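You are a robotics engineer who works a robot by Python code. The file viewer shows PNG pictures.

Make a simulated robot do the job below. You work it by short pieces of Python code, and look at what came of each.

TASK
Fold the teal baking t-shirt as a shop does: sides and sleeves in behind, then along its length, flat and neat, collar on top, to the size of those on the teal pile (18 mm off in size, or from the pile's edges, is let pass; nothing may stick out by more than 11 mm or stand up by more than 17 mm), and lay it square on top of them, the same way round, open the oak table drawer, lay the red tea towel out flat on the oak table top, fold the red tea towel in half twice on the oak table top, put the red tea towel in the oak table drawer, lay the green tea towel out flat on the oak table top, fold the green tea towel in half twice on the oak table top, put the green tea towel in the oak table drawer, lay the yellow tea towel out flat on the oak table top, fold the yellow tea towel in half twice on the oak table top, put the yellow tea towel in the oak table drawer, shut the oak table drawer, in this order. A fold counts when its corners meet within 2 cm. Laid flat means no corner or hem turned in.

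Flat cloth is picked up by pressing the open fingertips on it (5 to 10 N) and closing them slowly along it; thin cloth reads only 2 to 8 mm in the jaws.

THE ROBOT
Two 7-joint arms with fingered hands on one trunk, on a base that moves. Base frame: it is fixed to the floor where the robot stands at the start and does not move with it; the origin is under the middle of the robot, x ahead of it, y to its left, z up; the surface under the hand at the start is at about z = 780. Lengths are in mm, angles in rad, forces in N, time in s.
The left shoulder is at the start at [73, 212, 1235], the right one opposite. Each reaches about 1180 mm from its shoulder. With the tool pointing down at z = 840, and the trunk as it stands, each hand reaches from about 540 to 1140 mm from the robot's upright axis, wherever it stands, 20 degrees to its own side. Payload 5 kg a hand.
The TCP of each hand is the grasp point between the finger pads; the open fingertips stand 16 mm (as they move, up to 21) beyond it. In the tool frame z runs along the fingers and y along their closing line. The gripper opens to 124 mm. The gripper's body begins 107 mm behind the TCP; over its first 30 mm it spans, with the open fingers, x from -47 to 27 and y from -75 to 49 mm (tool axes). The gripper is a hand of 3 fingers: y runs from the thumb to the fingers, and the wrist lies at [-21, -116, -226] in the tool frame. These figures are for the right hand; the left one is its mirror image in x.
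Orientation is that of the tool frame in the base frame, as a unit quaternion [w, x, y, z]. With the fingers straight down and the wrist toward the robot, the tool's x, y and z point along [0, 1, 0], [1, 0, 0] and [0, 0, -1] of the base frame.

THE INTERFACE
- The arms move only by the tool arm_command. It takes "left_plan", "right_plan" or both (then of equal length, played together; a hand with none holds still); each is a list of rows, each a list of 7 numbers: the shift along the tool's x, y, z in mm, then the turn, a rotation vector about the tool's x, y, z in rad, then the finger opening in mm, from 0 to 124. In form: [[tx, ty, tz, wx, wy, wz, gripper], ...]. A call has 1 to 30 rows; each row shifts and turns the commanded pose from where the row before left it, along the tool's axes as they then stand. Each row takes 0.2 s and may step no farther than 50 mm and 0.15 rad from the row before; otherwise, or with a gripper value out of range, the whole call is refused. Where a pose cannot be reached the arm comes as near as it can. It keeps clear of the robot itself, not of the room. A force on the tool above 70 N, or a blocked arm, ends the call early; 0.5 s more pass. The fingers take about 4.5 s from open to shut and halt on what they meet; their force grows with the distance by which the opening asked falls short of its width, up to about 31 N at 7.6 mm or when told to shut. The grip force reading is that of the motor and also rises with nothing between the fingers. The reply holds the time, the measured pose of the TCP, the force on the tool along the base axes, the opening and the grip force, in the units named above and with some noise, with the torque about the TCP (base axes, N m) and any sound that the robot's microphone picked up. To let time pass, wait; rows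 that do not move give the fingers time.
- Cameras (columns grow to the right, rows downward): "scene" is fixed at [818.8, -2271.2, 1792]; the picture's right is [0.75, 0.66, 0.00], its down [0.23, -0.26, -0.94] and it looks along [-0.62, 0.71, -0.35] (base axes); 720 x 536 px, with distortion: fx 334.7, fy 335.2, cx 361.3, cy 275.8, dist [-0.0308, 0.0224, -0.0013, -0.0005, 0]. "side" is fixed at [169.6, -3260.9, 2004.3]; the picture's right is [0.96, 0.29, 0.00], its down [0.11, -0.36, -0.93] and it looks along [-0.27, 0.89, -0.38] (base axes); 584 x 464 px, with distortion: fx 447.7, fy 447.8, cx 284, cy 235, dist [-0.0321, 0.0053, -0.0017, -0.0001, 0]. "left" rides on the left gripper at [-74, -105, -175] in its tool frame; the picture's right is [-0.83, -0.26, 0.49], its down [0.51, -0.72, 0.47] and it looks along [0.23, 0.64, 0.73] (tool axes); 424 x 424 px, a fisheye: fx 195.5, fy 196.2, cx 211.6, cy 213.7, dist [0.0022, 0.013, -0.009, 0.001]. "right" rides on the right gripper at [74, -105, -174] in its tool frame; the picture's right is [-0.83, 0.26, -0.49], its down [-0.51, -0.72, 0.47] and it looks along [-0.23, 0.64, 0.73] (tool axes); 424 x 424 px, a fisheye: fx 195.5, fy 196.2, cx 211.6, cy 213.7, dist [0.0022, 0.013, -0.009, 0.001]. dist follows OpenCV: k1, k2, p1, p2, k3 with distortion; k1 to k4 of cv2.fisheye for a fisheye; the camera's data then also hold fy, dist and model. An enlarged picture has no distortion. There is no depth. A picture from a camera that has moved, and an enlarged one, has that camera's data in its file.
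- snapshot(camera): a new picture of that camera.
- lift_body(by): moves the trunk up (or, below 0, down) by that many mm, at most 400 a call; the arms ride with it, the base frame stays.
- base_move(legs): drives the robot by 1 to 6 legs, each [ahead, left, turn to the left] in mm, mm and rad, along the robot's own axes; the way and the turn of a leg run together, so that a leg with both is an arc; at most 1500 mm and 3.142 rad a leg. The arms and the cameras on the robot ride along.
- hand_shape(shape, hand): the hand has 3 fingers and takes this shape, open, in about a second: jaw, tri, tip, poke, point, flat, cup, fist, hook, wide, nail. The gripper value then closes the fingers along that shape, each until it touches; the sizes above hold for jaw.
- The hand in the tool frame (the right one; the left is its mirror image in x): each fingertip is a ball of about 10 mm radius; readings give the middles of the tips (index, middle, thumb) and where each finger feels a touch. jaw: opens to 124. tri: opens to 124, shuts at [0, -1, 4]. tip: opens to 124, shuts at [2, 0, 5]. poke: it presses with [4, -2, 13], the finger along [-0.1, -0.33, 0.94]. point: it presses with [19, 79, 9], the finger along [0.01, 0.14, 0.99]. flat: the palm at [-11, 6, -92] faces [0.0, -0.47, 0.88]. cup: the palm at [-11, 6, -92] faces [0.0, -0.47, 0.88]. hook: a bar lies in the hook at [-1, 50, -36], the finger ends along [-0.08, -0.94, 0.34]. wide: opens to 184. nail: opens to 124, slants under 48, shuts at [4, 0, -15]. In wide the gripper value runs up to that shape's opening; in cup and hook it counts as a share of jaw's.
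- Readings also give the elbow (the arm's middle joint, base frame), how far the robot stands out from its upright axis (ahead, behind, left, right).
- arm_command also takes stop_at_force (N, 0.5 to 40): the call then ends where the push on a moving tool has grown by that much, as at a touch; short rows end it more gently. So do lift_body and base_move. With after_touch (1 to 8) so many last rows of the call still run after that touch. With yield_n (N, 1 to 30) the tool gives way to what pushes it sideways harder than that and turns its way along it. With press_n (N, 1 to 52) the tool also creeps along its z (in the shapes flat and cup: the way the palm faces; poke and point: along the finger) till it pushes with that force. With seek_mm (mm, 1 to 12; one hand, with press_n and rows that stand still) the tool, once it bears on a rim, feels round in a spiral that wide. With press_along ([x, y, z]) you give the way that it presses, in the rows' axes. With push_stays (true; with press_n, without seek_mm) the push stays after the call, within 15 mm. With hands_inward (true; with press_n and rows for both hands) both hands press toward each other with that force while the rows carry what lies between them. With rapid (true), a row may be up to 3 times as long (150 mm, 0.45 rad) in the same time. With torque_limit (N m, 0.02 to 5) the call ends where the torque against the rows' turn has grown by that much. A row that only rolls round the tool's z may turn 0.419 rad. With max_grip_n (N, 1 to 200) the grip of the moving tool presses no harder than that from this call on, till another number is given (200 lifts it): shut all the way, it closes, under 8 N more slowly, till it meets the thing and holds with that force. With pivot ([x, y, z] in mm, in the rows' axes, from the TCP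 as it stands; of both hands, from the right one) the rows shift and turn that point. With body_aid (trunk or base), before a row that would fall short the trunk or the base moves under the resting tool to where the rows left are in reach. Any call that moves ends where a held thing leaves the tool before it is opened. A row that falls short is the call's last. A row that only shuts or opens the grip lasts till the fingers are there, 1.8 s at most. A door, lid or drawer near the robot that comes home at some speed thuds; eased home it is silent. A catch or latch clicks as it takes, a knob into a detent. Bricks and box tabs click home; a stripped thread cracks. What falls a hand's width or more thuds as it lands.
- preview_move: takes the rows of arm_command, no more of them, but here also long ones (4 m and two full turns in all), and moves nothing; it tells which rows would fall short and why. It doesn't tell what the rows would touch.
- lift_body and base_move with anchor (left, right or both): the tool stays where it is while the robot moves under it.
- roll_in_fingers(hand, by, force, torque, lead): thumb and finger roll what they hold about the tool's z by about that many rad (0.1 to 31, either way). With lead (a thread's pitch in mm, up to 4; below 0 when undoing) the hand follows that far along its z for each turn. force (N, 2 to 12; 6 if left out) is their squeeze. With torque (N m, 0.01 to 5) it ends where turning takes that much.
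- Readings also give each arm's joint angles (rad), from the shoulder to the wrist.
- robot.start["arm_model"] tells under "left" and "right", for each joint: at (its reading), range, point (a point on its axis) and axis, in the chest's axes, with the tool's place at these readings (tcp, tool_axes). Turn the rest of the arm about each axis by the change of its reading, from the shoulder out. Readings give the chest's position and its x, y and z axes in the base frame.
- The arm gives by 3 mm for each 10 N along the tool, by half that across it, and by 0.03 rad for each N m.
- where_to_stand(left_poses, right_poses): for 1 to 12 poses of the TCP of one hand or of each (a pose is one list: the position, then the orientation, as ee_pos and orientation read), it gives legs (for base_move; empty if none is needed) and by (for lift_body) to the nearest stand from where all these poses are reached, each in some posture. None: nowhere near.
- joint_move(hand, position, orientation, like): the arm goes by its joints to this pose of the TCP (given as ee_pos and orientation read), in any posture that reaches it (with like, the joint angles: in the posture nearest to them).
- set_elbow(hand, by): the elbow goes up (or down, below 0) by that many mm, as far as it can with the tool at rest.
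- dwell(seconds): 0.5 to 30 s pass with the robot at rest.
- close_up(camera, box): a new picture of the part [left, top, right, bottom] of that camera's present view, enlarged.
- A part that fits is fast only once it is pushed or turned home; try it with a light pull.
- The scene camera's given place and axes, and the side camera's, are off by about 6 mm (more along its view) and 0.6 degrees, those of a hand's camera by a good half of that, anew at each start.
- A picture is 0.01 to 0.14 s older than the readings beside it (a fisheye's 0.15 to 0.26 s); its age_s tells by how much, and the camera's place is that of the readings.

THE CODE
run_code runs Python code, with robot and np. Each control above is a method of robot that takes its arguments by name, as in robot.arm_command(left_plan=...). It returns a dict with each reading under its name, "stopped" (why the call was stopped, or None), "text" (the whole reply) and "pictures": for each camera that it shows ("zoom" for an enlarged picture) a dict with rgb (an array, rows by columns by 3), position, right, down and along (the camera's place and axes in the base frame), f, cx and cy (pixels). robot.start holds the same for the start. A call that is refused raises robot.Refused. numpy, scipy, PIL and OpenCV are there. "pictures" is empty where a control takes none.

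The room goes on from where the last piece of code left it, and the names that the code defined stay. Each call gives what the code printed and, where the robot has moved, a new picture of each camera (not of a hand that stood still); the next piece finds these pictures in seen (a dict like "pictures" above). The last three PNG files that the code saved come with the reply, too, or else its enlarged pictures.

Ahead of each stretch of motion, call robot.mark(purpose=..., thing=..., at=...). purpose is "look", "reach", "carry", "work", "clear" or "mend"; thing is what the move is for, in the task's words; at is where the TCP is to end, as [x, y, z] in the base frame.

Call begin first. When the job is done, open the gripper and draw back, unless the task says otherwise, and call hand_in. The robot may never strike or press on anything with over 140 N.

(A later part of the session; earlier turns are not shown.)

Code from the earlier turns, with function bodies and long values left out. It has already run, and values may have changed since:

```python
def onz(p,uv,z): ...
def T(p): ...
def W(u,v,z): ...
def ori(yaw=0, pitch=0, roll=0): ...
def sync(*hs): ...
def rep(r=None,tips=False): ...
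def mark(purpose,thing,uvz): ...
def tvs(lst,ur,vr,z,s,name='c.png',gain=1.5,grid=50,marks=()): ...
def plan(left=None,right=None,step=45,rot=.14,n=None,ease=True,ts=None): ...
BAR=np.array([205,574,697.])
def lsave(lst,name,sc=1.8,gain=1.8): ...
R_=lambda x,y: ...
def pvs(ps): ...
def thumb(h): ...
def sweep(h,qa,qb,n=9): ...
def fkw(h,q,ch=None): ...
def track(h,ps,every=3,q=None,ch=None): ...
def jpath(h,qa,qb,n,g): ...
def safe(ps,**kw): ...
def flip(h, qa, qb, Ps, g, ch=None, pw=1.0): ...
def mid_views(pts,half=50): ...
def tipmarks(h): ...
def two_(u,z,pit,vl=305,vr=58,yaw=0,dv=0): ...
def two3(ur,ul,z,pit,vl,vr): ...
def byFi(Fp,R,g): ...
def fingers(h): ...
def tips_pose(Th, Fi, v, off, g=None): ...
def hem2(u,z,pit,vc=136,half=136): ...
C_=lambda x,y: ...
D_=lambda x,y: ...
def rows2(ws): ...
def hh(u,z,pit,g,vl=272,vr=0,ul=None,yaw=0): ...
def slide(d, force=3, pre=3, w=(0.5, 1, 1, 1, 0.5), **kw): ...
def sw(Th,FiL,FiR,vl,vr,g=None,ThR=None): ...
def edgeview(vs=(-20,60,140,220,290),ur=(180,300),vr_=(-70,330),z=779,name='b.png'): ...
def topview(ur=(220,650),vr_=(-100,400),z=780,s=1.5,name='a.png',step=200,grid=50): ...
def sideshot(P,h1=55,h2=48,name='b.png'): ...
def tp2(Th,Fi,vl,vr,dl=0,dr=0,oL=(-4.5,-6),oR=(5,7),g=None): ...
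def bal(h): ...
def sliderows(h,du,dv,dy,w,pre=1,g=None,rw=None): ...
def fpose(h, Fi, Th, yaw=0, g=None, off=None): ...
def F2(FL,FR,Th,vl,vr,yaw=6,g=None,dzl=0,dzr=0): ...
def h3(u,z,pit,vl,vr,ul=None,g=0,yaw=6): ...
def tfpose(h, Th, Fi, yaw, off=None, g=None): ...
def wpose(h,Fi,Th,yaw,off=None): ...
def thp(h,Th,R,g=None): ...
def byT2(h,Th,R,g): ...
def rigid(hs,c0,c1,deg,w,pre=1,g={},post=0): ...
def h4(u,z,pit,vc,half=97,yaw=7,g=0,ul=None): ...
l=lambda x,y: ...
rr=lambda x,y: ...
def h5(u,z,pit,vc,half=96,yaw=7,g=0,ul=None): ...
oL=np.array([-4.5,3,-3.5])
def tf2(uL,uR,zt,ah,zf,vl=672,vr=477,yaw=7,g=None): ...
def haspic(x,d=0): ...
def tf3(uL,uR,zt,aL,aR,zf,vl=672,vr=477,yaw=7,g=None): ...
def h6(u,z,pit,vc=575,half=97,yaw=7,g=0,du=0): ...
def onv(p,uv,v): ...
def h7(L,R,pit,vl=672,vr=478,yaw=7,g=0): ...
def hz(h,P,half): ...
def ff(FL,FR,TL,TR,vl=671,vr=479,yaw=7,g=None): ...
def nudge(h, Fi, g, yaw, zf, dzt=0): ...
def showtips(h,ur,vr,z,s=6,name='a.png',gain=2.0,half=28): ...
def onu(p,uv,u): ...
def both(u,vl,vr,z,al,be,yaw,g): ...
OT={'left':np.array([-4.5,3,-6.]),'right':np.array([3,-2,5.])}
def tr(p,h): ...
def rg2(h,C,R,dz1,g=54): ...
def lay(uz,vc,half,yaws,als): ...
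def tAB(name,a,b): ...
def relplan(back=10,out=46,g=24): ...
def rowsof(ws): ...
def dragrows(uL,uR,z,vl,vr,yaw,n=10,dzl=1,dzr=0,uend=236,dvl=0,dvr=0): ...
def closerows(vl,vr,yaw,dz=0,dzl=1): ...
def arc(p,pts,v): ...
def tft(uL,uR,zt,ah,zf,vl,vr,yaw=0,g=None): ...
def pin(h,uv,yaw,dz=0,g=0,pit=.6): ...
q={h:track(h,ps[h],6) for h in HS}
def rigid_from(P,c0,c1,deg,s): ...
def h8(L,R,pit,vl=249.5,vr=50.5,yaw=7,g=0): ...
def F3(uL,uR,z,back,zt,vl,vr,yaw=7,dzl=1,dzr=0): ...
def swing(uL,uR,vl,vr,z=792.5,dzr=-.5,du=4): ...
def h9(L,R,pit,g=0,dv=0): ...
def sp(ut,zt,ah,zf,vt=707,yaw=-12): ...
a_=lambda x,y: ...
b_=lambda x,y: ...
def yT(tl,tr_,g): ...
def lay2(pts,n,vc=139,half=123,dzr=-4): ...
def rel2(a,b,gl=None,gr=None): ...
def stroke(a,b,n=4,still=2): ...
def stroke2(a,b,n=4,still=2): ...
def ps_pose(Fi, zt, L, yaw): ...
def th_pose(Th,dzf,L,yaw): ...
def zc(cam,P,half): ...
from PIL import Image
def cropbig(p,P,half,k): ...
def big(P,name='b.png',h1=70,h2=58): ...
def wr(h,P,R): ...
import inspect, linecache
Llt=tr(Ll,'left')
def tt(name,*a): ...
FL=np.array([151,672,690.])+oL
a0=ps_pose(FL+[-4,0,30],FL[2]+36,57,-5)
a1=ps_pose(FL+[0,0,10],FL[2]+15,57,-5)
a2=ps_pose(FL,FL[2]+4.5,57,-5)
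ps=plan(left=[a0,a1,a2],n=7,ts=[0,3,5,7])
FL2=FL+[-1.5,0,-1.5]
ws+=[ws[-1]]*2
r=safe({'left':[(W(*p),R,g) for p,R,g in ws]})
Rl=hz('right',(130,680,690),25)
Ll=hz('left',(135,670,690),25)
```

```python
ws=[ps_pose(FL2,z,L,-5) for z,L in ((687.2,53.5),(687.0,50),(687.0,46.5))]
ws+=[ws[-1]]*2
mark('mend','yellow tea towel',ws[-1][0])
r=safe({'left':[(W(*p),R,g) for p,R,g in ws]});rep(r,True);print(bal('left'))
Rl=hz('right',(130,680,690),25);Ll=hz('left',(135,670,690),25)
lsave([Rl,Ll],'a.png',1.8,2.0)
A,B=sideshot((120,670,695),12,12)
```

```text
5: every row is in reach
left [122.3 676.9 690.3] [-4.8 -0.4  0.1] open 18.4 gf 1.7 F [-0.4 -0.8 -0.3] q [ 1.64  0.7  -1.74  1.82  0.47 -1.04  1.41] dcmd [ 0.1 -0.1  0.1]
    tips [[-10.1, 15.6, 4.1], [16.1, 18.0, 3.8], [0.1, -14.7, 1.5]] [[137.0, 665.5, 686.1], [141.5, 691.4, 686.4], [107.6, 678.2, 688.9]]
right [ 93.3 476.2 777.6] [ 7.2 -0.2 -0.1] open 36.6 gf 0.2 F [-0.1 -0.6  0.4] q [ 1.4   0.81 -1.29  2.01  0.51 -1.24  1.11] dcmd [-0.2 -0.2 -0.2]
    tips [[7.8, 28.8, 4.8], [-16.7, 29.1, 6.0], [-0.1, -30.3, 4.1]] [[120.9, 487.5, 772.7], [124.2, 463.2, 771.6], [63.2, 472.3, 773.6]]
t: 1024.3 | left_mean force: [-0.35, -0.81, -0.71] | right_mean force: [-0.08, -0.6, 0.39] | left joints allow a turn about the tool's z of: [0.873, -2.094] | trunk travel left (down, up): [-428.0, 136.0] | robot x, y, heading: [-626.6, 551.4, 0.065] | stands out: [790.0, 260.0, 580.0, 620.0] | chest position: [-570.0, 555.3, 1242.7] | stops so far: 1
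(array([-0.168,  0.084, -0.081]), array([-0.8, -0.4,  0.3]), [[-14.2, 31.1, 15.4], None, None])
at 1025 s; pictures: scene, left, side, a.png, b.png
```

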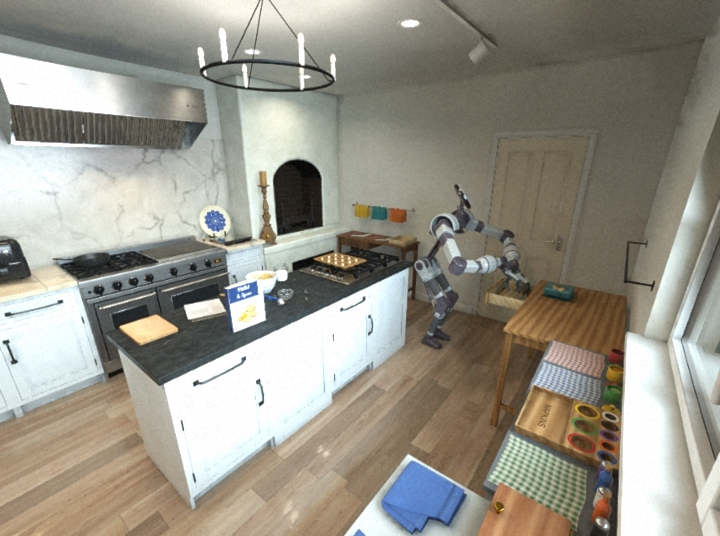

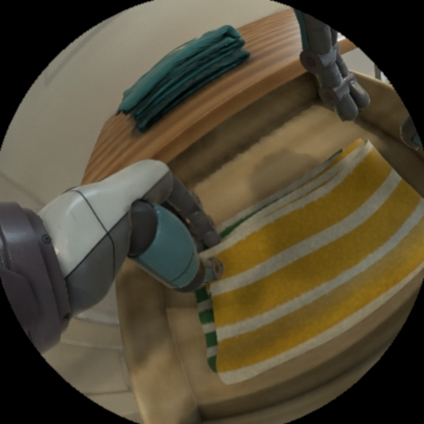

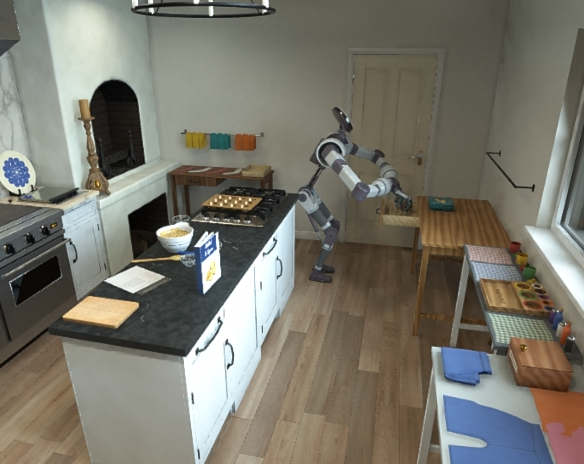

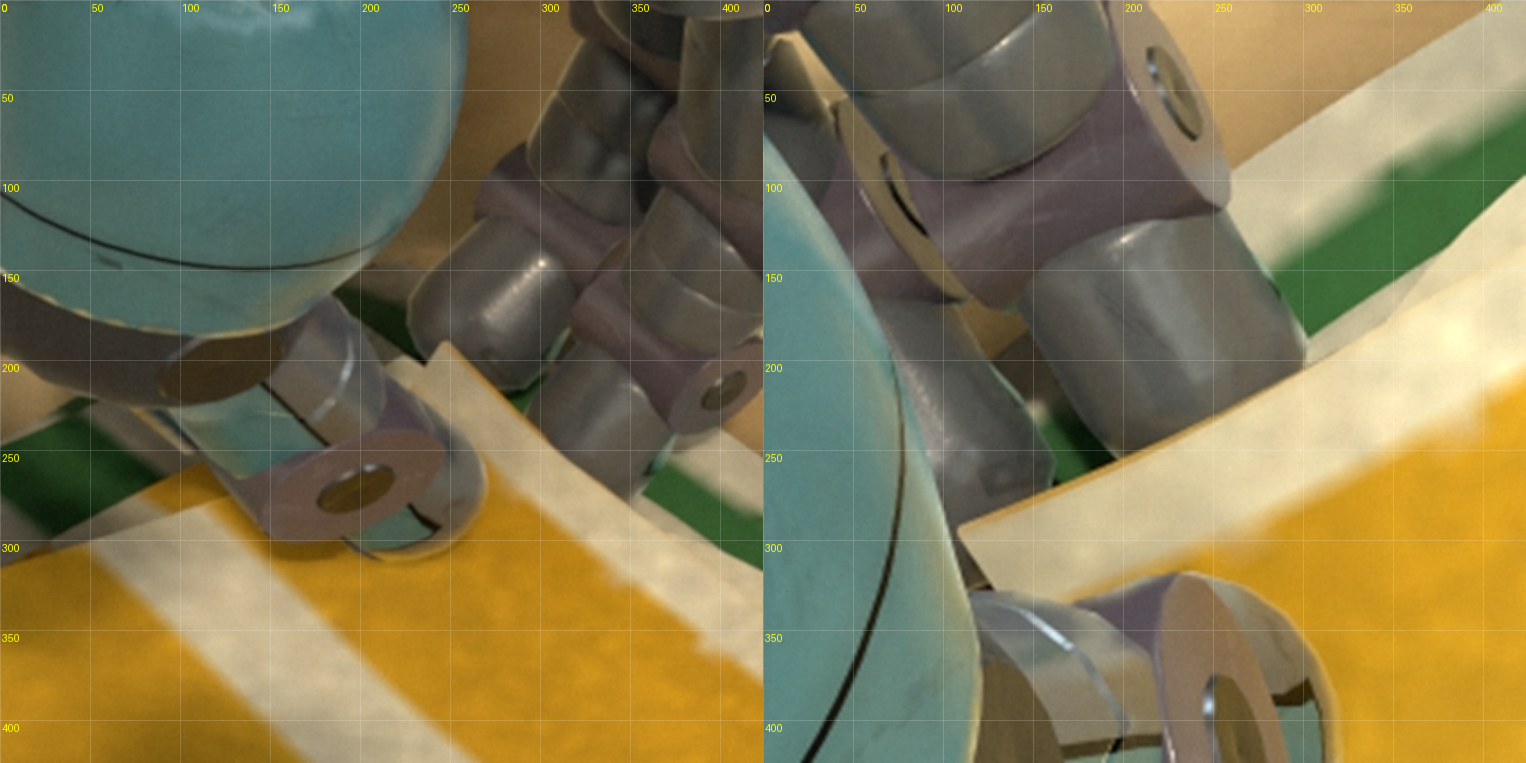

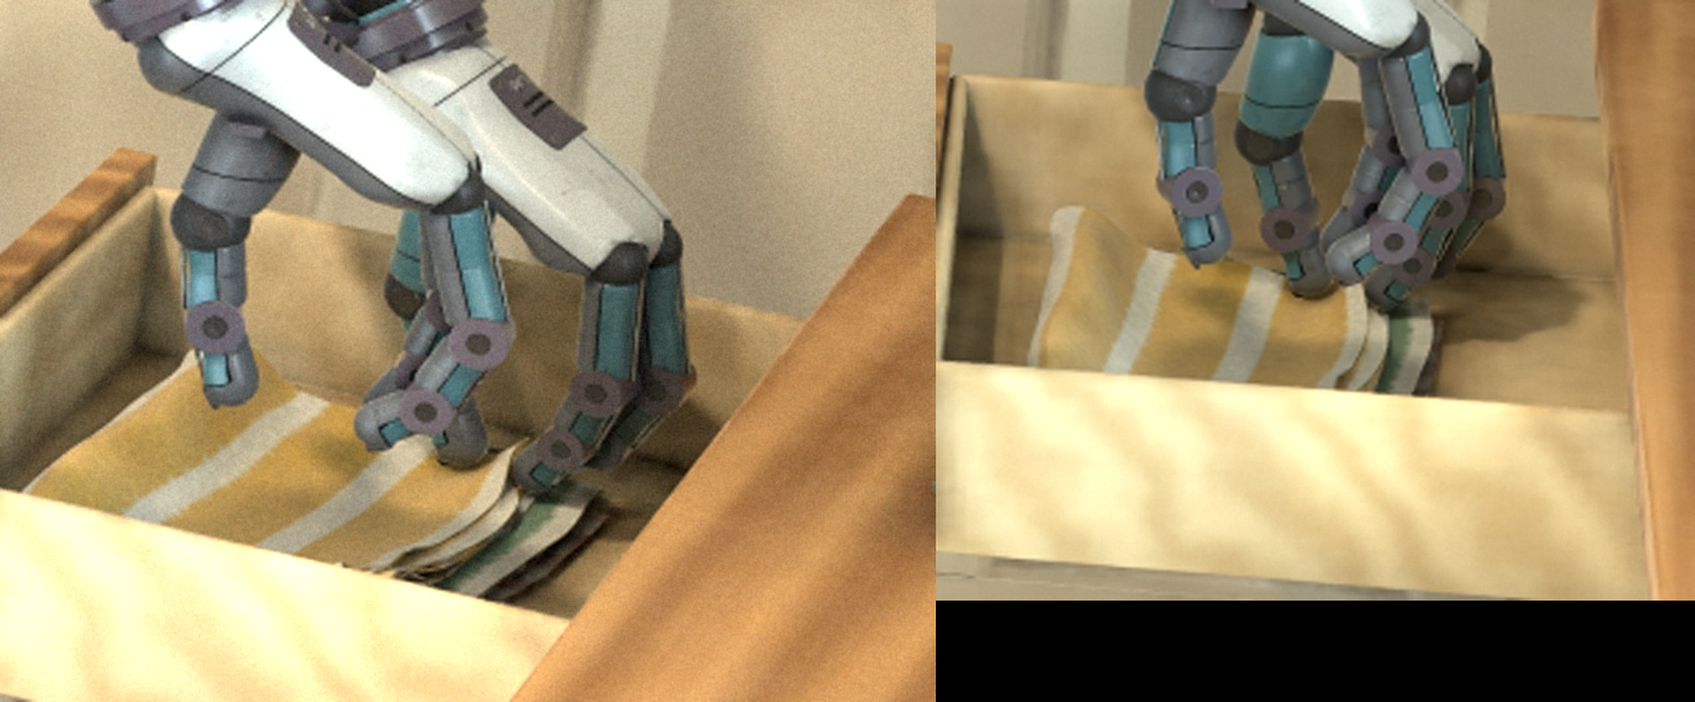

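```python
ws=[th_pose((100.2,678.6,687.8),.5,50,-5),th_pose((103,678.5,688),2.5,50,-5),th_pose((103,678.5,690),2.5,53.5,-5),th_pose((103,678.5,696),0,57,-5),th_pose((101,678.5,709),0,57,-5),th_pose((97,678.5,728),0,57,-5),th_pose((92,678.5,745),0,57,-5),th_pose((90,678.5,752),0,57,-5)]
mark('clear','yellow tea towel',ws[-1][0])
r=safe({'left':[(W(*p),R,g) for p,R,g in ws]});rep(r,True)
Rl=hz('right',(140,700,685),22);Ll=hz('left',(135,685,685),20)
lsave([Rl,Ll],'a.png',1.8,2.0)
A,B=sideshot((120,670,695),12,12)
Lw=hz('left',(80,560,695),85);Rw=hz('right',(80,600,695),85)
tvs([tr(Lw,'left'),tr(Rw,'right')],(-50,220),(400,770),690,2.1,'c.png',2.0)
```

```text
8: every row is in reach
left [117.8 676.3 755.5] [-4.8  1.8  0. ] open 35.5 gf 0.0 F [-0.2 -0.7 -0.7] q [ 1.7   0.75 -1.71  1.93  0.5  -1.12  1.41] dcmd [-0.7  0.3 -0.8]
    tips [[-8.8, 27.9, 5.1], [16.6, 28.1, 4.4], [0.0, -29.5, 2.1]] [[145.0, 665.1, 751.3], [147.4, 690.4, 752.0], [88.5, 678.7, 752.5]]
right [ 93.1 476.2 777.4] [ 7.2 -0.2 -0.1] open 36.6 gf 0.1 F [ 0.1 -0.7  0.4] q [ 1.4   0.81 -1.29  2.01  0.51 -1.24  1.11] dcmd [-0.4 -0.2 -0.4]
    tips [[7.8, 28.8, 4.8], [-16.7, 29.1, 6.0], [-0.1, -30.3, 4.1]] [[120.7, 487.5, 772.5], [124.0, 463.2, 771.4], [63.0, 472.3, 773.4]]
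t: 1026.6 | left joints allow a turn about the tool's z of: [0.873, -1.92] | trunk travel left (down, up): [-428.0, 136.0] | robot x, y, heading: [-626.6, 551.4, 0.065] | stands out: [790.0, 260.0, 590.0, 620.0] | chest position: [-570.3, 555.3, 1243.2] | stops so far: 1
at 1027 s; pictures: scene, left, side, a.png, b.png, c.png
```

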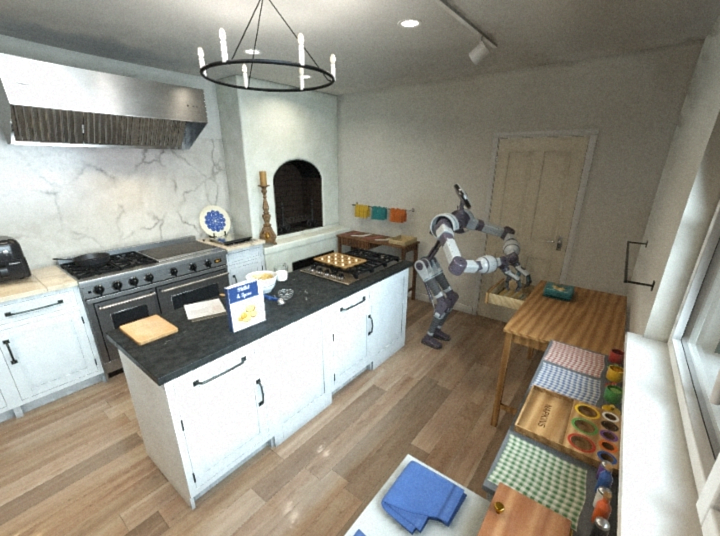

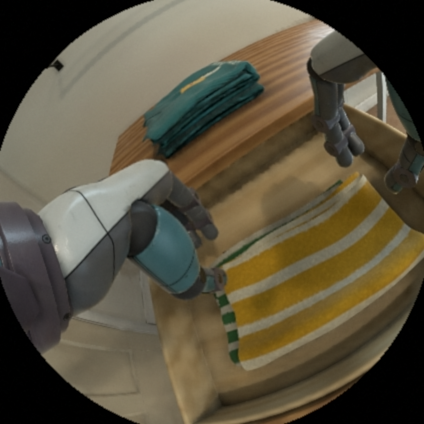

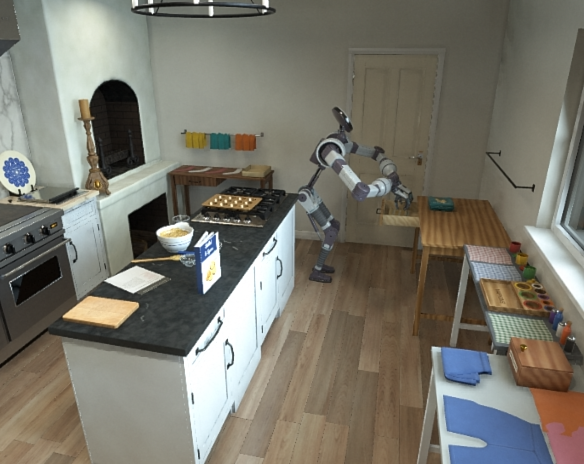

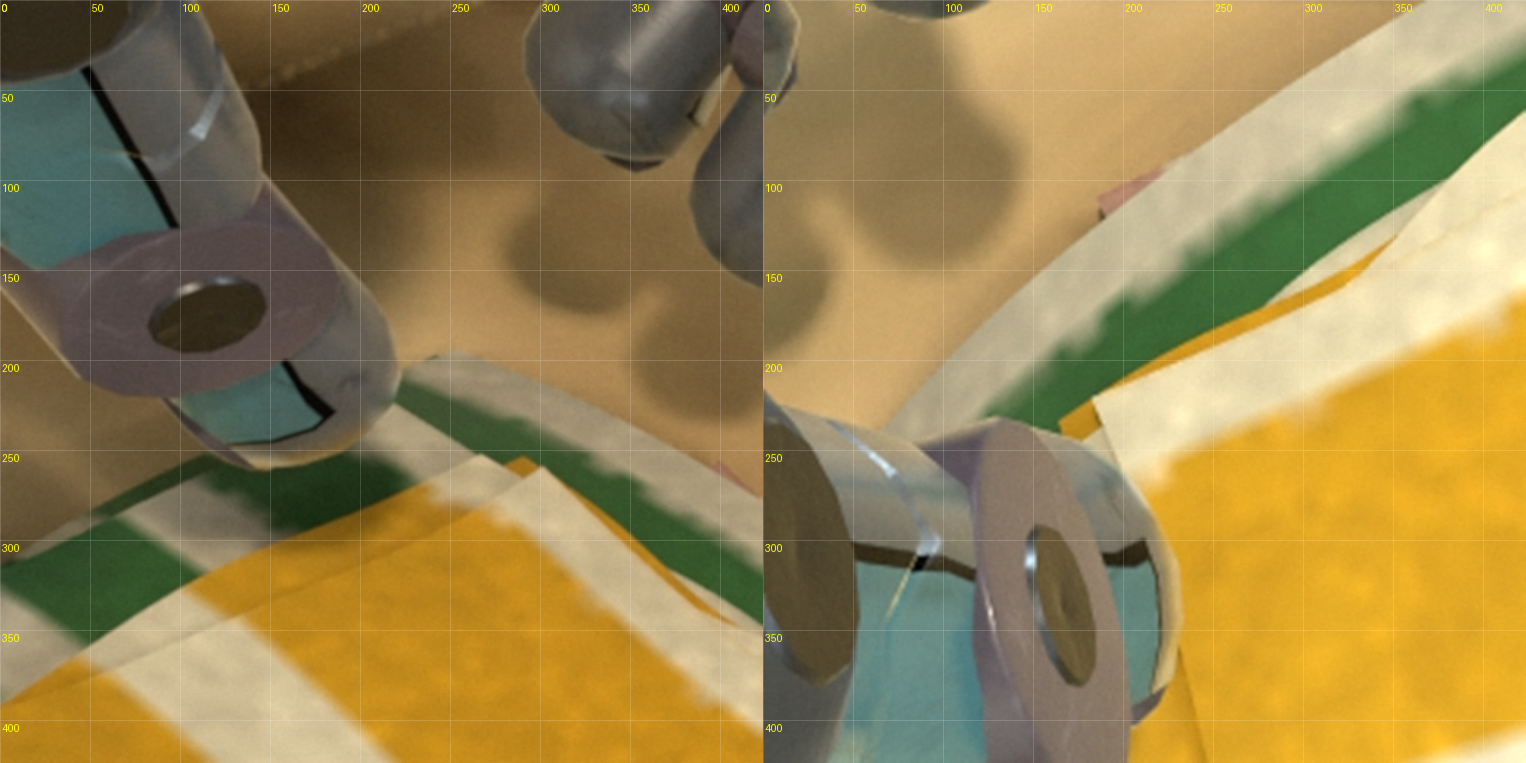

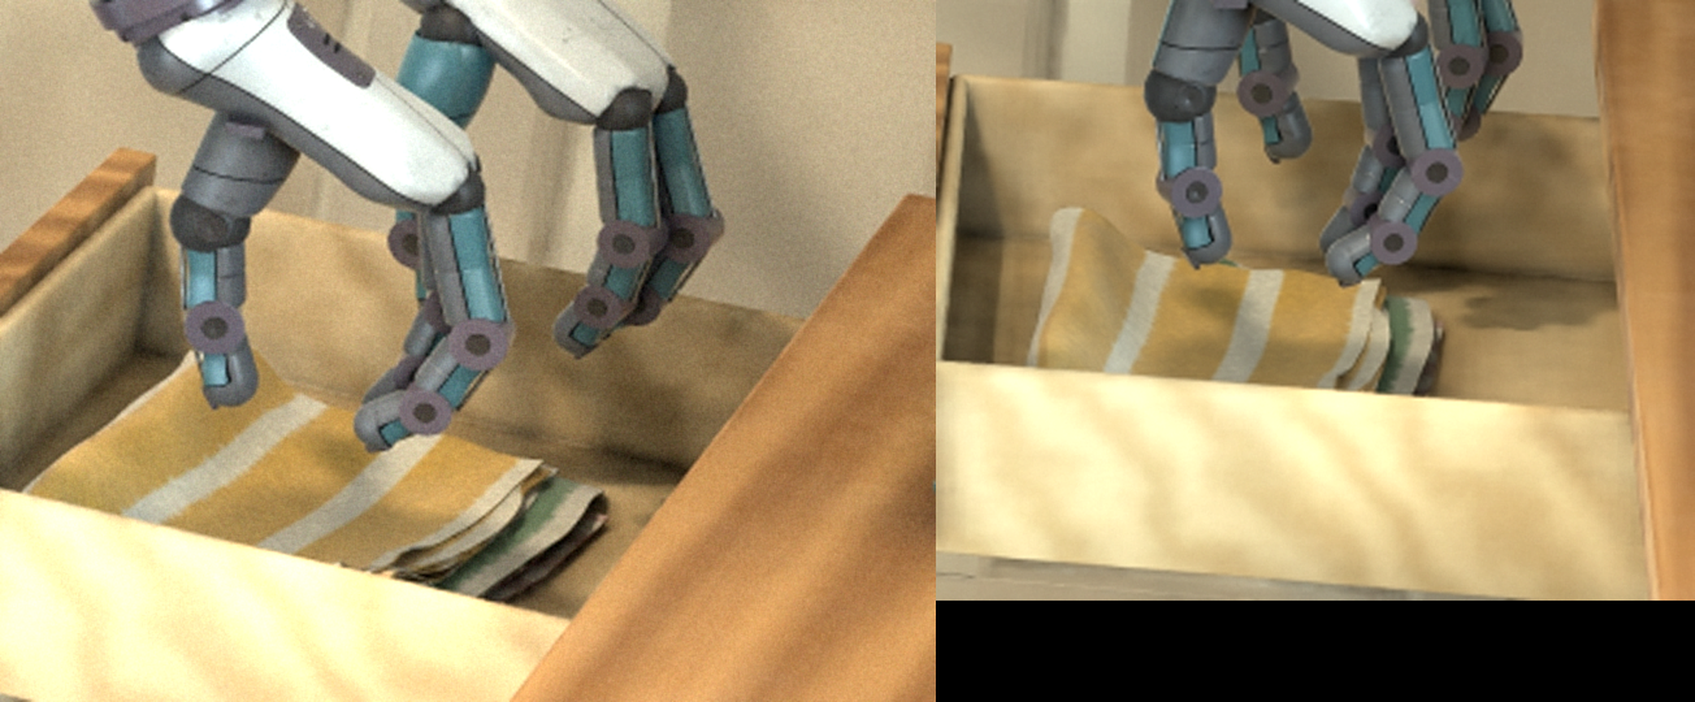

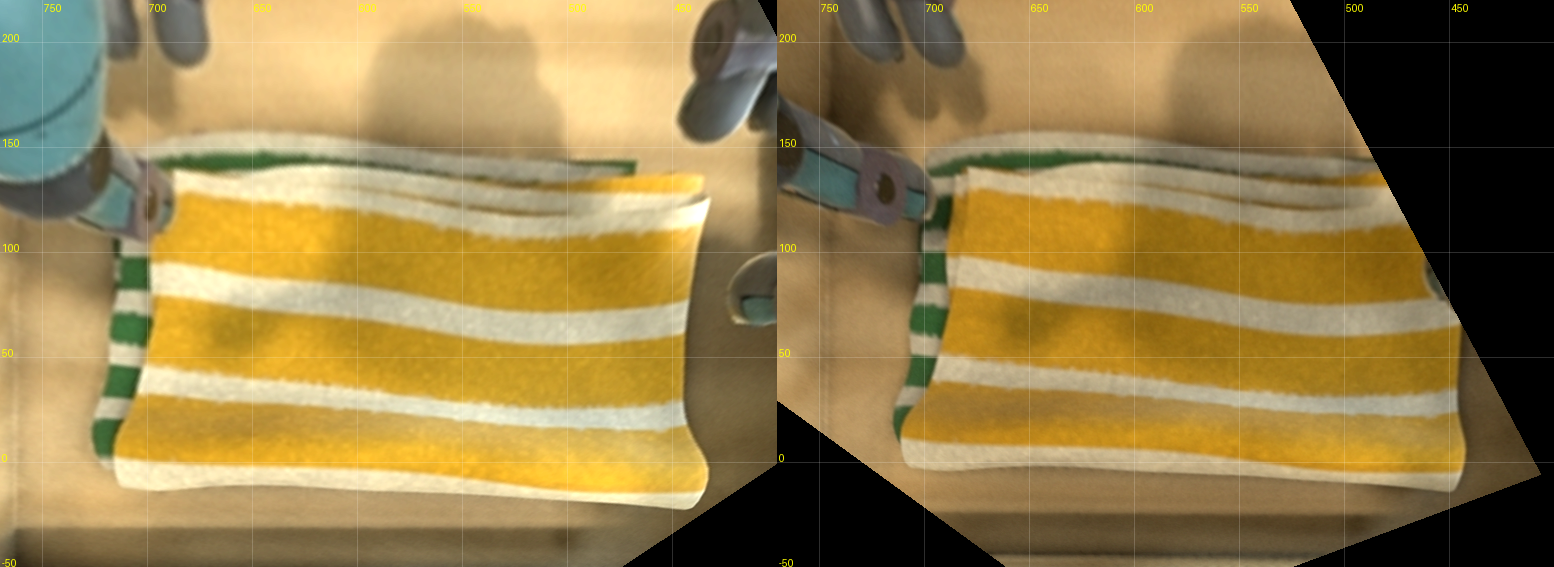

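```python
Lr=hz('left',(138,465,690),12);Rr=hz('right',(138,465,690),14)
lsave([Lr,Rr],'a.png',1.9,2.0)
Lr2=hz('left',(125,470,690),25);Rr2=hz('right',(125,470,690),28)
lsave([Lr2,Rr2],'b.png',1.9,2.0)
```

```text
at 1027 s; pictures: a.png, b.png
```

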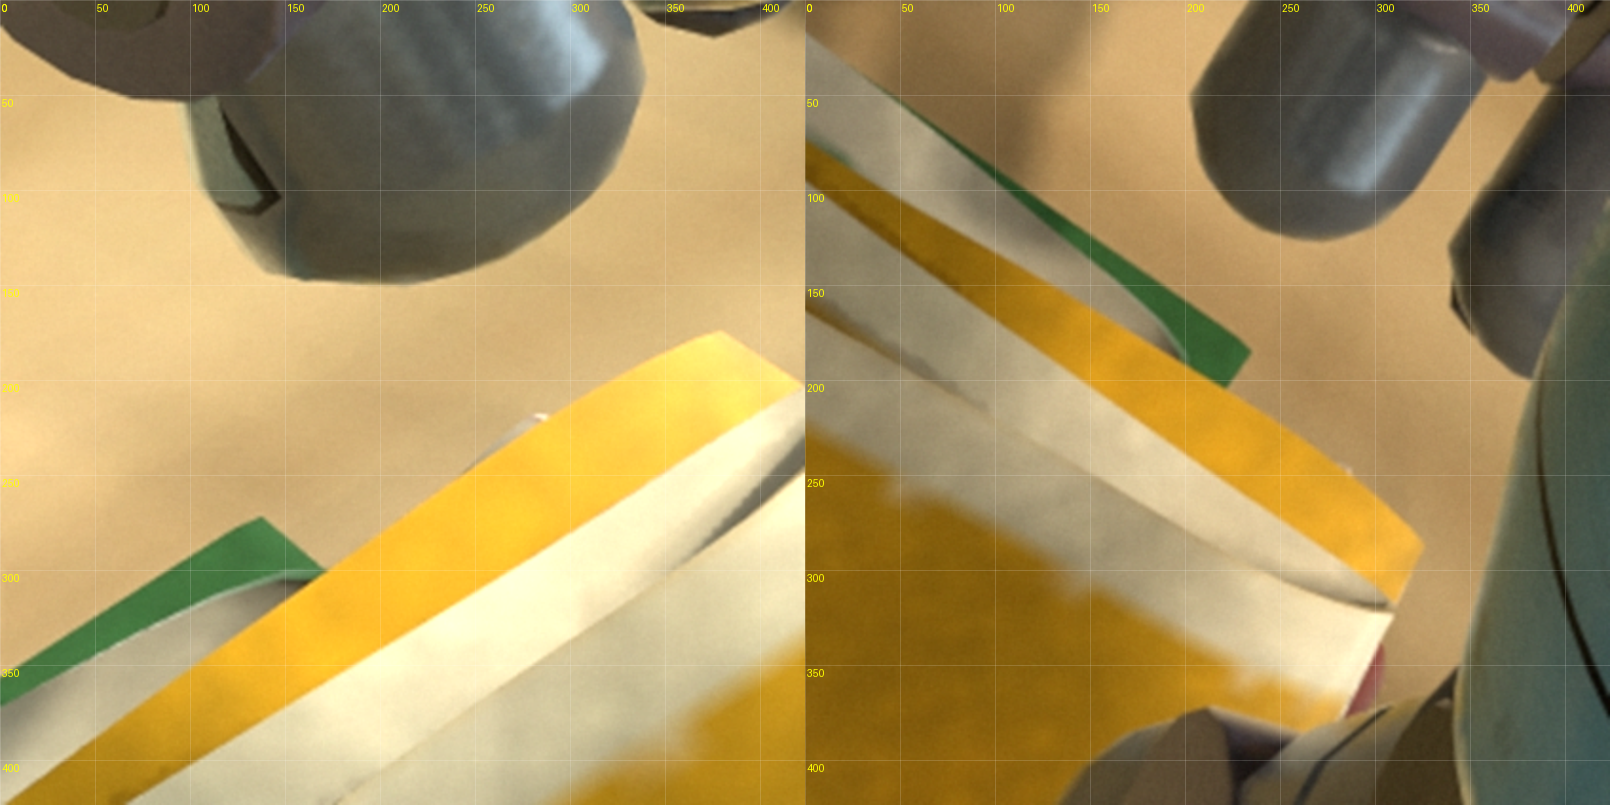

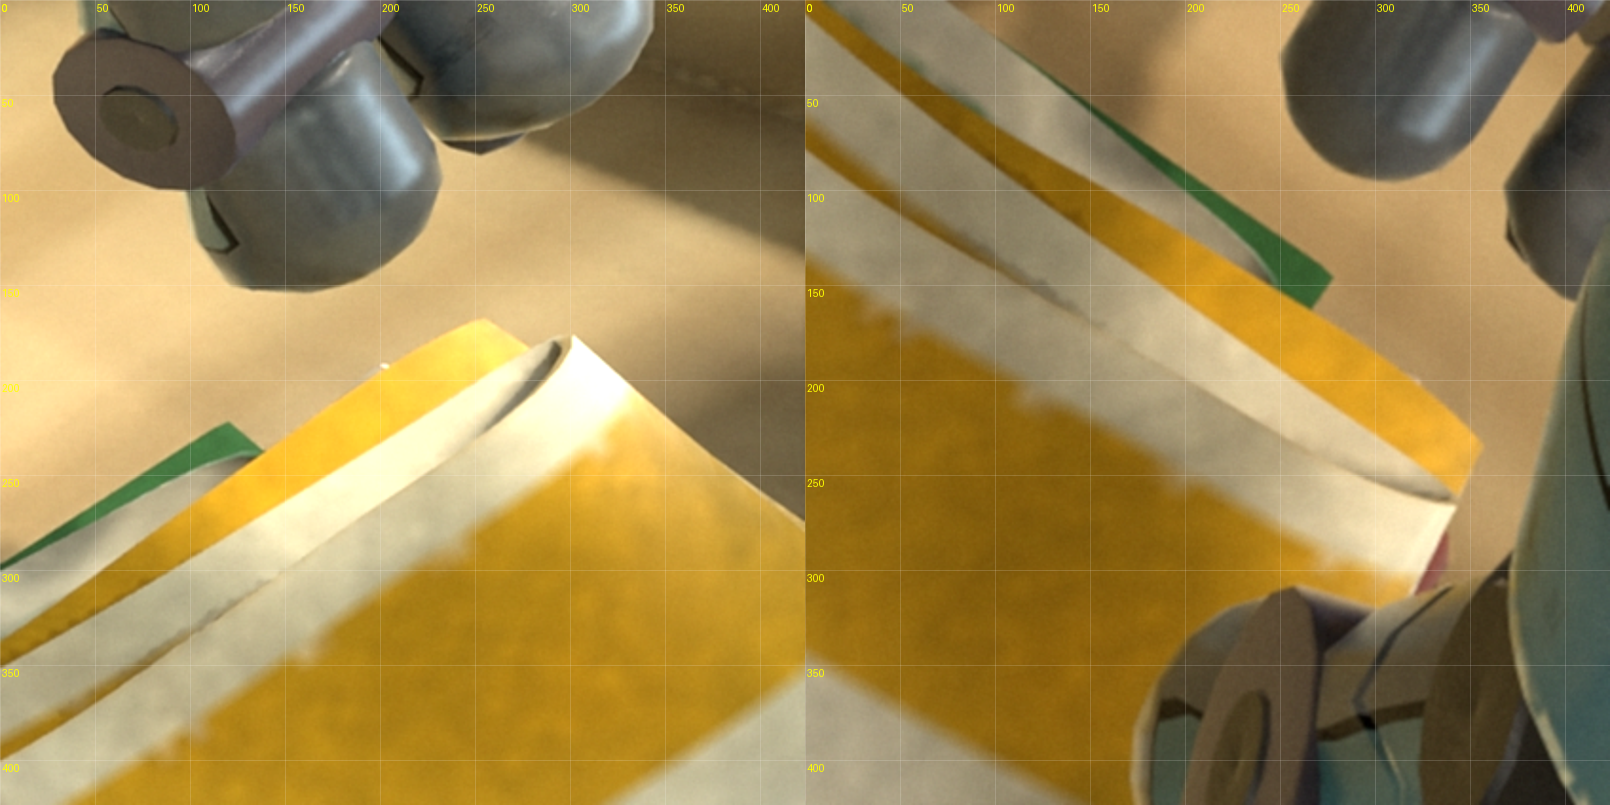

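```python
La=tr(Lr,'left');Ra=tr(Rr,'right')
print(T(La['position']).round(),T(Ra['position']).round(),La['f'],Ra['f'])
c0=tt('lower corner',(La,(137,272)),(Ra,(234,185)))
y0=tt('yellow lower corner',(La,(380,174)),(Ra,(325,287)))
tt('red tip',(La,(285,218)),(Ra,(286,248)))
# shift the right camera so that the lower corner's rays meet, then match along the curled hem
def ray(p,px):
    d=np.array(p['along'])+np.array(p['right'])*(px[0]-p['cx'])/p['f']+np.array(p['down'])*(px[1]-p['cy'])/p['f'];return np.array(p['position']),d/np.linalg.norm(d)
def near(a,b):
    (p,d),(q,e)=a,b;s=np.linalg.lstsq(np.c_[d,-e],q-p,rcond=None)[0];return p+s[0]*d,q+s[1]*e
X1,X2=near(ray(La,(137,272)),ray(Ra,(234,185)));Rb=dict(Ra);Rb['position']=np.array(Ra['position'])+X1-X2
print(T(X1).round(1))
from scipy.interpolate import splprep,splev
def curve(pts):
    t,_=splprep(np.array(pts,float).T,s=0,k=3);return np.array(splev(np.linspace(0,1,300),t)).T
cr=curve([(40,48),(100,95),(150,133),(180,156),(195,175),(200,190)])
for pl in [(0,372),(30,355),(60,338),(100,316),(130,305),(150,301),(170,301)]:
    es=[np.linalg.norm(np.subtract(*near(ray(La,pl),ray(Rb,c)))) for c in cr];i=int(np.argmin(es))
    print(pl,cr[i].round(),round(es[i],2),T(near(ray(La,pl),ray(Rb,cr[i]))[0]).round(1))
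for pl in [(380,174),(285,218)]:
    pr={(380,174):(325,287),(285,218):(286,248)}[pl];a,b=near(ray(La,pl),ray(Rb,pr));print(T(a).round(1),np.linalg.norm(a-b).round(2))
im=Image.fromarray(np.clip(La['rgb'].astype(float)*2,0,255).astype('uint8')).crop((0,240,220,400)).resize((880,640),Image.LANCZOS)
im2=Image.fromarray(np.clip(Ra['rgb'].astype(float)*2.6,0,255).astype('uint8')).crop((40,60,260,220)).resize((880,640),Image.LANCZOS)
Image.fromarray(np.hstack([np.array(im),np.array(im2)])).save('c.png')
```

```text
[  1. 608. 935.] [-16. 536. 947.] 1581.7 1581.7
lower corner [146.5 463.7 685.3] [0.9, 0.9]
yellow lower corner [128.3 445.  704. ] [1.0, 1.0]
red tip [134.  452.8 697.8] [1.1, 1.1]
[145.8 463.8 684.8]
(0, 372) [105.  99.] 0.0 [133.6 497.4 702.9]
(30, 355) [123. 113.] 0.0 [132.7 493.5 704. ]
(60, 338) [138. 125.] 0.01 [130.5 490.7 707.4]
(100, 316) [195. 175.] 0.01 [144.7 470.9 681.3]
(130, 305) [139. 125.] 0.0 [114.6 495.4 732.9]
(150, 301) [109. 102.] 0.0 [102.8 504.6 752.3]
(170, 301) [50. 56.] 0.0 [ 87.4 518.1 778.1]
[127.5 445.1 703.5] 0.16
[133.1 452.9 697.2] 0.32
at 1027 s; pictures: c.png
```

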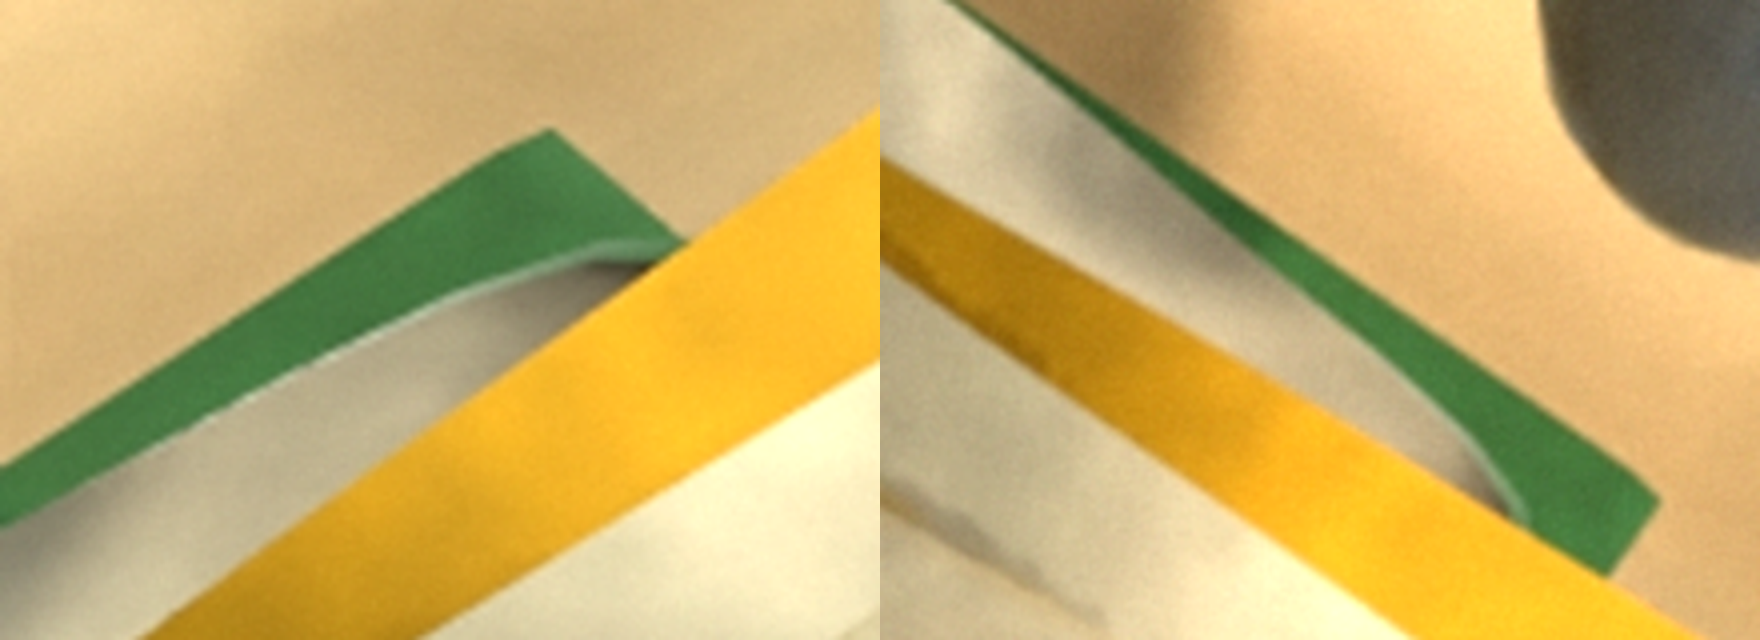

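```python
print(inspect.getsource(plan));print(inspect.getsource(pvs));print(BAR)
sync()
o=(0,56,0);zt_=T(ori(*o)[:,2]);gB=np.array([-112,573,695.8])
wl=[((85,668,815),(-5,8,0),36),((-30,635,835),(-4,28,0),34),((-125,592,800),(-2,48,0),32),(tuple(gB-50*zt_),o,30)]
wr=[((80,470,825),(7,3,0),36),((30,440,880),(8,10,0),40),((-10,400,915),(10,15,0),44),((-30,370,930),(10,18,0),48)]
ps=plan(left=wl,right=wr,step=32,rot=.11);print(len(ps['left']),pvs(ps))
q=track('left',ps['left'],3);track('right',ps['right'],5)
push=[(W(*(gB+[d,0,0])),ori(*o),0) for d in np.linspace(0,317,12)]
track('left',push,2,q=q)
A,B=sideshot((-90,570,710),14,14)
```

```text
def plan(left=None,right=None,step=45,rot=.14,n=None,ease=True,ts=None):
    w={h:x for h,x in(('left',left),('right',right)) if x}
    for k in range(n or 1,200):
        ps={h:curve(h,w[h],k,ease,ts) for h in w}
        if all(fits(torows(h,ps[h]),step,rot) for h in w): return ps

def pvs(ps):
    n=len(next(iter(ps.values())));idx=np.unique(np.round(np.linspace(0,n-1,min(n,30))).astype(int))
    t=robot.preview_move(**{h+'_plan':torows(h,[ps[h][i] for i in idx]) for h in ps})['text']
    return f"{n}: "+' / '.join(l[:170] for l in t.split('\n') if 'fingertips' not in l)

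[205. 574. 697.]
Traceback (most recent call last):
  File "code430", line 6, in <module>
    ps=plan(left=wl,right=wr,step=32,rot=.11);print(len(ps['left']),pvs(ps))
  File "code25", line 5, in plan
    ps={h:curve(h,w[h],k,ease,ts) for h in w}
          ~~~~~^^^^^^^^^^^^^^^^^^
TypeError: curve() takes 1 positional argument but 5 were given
at 1027 s; pictures: none, as the robot has not moved
```

```python
import ast
ks=sorted([k for k in linecache.cache if k.startswith('code')],key=lambda k:int(k[4:]))
for name in ['curve','ray','near','tt']:
    found=[]
    for k in ks:
        s=''.join(linecache.getlines(k))
        try: t=ast.parse(s)
        except Exception: continue
        for n in t.body:
            if isinstance(n,ast.FunctionDef) and n.name==name: found.append((k,ast.get_source_segment(s,n)))
    print(name,[k for k,_ in found])
    old=[f for f in found if int(f[0][4:])<410]
    if old: print(old[-1][1]);exec(old[-1][1],globals())
```

```text
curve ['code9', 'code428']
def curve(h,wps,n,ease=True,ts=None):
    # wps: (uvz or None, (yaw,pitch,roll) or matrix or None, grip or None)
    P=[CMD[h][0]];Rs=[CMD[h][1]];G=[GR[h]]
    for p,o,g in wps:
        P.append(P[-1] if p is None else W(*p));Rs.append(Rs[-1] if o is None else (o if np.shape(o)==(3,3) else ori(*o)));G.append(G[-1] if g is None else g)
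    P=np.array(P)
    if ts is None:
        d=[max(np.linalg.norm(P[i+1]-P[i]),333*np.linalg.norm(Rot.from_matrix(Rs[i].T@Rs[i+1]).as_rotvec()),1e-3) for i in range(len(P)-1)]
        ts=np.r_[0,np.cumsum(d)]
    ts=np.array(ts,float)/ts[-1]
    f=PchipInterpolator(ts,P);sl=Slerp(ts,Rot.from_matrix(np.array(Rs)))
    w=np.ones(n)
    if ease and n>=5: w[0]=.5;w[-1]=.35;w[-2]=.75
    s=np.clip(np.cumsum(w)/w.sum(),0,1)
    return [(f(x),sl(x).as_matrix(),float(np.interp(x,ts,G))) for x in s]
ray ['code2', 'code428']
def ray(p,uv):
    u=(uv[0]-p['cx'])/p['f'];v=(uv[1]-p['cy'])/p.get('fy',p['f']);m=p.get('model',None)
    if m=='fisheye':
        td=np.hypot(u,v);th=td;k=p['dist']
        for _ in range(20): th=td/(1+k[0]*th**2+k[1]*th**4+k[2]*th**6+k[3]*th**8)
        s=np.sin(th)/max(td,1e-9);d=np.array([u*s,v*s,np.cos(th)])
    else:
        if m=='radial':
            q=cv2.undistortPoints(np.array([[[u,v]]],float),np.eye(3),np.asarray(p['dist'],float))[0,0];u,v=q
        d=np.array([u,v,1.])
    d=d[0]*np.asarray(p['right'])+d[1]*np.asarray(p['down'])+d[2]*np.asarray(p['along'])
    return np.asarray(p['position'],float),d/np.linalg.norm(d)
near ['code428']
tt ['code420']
at 1027 s; pictures: none, as the robot has not moved
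```

```python
sync()
ps=plan(left=wl,right=wr,step=32,rot=.11);print(len(ps['left']),pvs(ps))
q=track('left',ps['left'],3);track('right',ps['right'],5)
push=[(W(*(gB+[d,0,0])),ori(*o),0) for d in np.linspace(0,317,12)]
track('left',push,2,q=q)
A,B=sideshot((-90,570,710),14,14)
```

```text
15 15: right hand would fall short: row 14, 15 (row 14: joint 4 at its end (1 is at the shoulder); short by 13.0 mm and 0.017 rad; the last pose is in reach with the trunk moved
    l [ 83. 667. 816.] [-5.  9.  0.] [ 1.7   0.8  -1.67  2.12  0.37 -1.25  1.48] 0 [-180. 1120. 1110.]
    l [  1. 645. 833.] [-4. 23.  0.] [ 1.55  0.8  -1.7   2.35 -0.08 -1.48  1.62] 0 [-210. 1120. 1060.]
    l [-80. 615. 826.] [-3. 37.  0.] [ 1.32  0.71 -1.8   2.41 -0.61 -1.72  1.63] 0 [-240. 1080.  970.]
    l [-135.  586.  785.] [-1. 50.  0.] [ 1.06  0.61 -1.83  2.27 -1.1  -1.76  1.61] 0 [-300. 1050.  890.]
    l [-153.  573.  724.] [ 0. 56. -0.] [ 0.88  0.57 -1.76  2.06 -1.31 -1.7   1.69] 0 [-360. 1030.  840.]
    r [ 65. 462. 846.] [7. 5. 0.] [ 1.42  0.9  -1.26  2.19  0.47 -1.29  1.16] 0 [-250.   20. 1050.]
    r [  9. 421. 899.] [ 9. 13.  0.] [ 1.38  1.1  -1.22  2.41  0.39 -1.24  1.22] 0 [-320.  -30. 1090.]
    r [-30. 370. 930.] [10. 18. -0.] [ 1.39  1.33 -1.25  2.5   0.35 -1.04  1.26] 9 [-390.  -80. 1150.]
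    l [-83. 573. 696.] [ 0. 56. -0.] [ 0.89  0.56 -1.64  1.95 -1.25 -1.57  1.76] 0 [-350. 1020.  840.]
    l [-26. 573. 696.] [ 0. 56. -0.] [ 0.91  0.54 -1.56  1.89 -1.2  -1.47  1.78] 0 [-340. 1020.  850.]
    l [ 32. 573. 696.] [ 0. 56. -0.] [ 0.94  0.52 -1.48  1.81 -1.15 -1.38  1.8 ] 0 [-320. 1010.  850.]
    l [ 90. 573. 696.] [ 0. 56. -0.] [ 0.98  0.49 -1.43  1.72 -1.11 -1.3   1.82] 0 [-300.  990.  850.]
    l [147. 573. 696.] [ 0. 56. -0.] [ 1.03  0.46 -1.38  1.62 -1.08 -1.21  1.84] 0 [-280.  980.  860.]
    l [205. 573. 696.] [ 0. 56. -0.] [ 1.07  0.41 -1.34  1.5  -1.06 -1.13  1.88] 0 [-260.  960.  860.]
at 1027 s; pictures: scene, side, b.png
```

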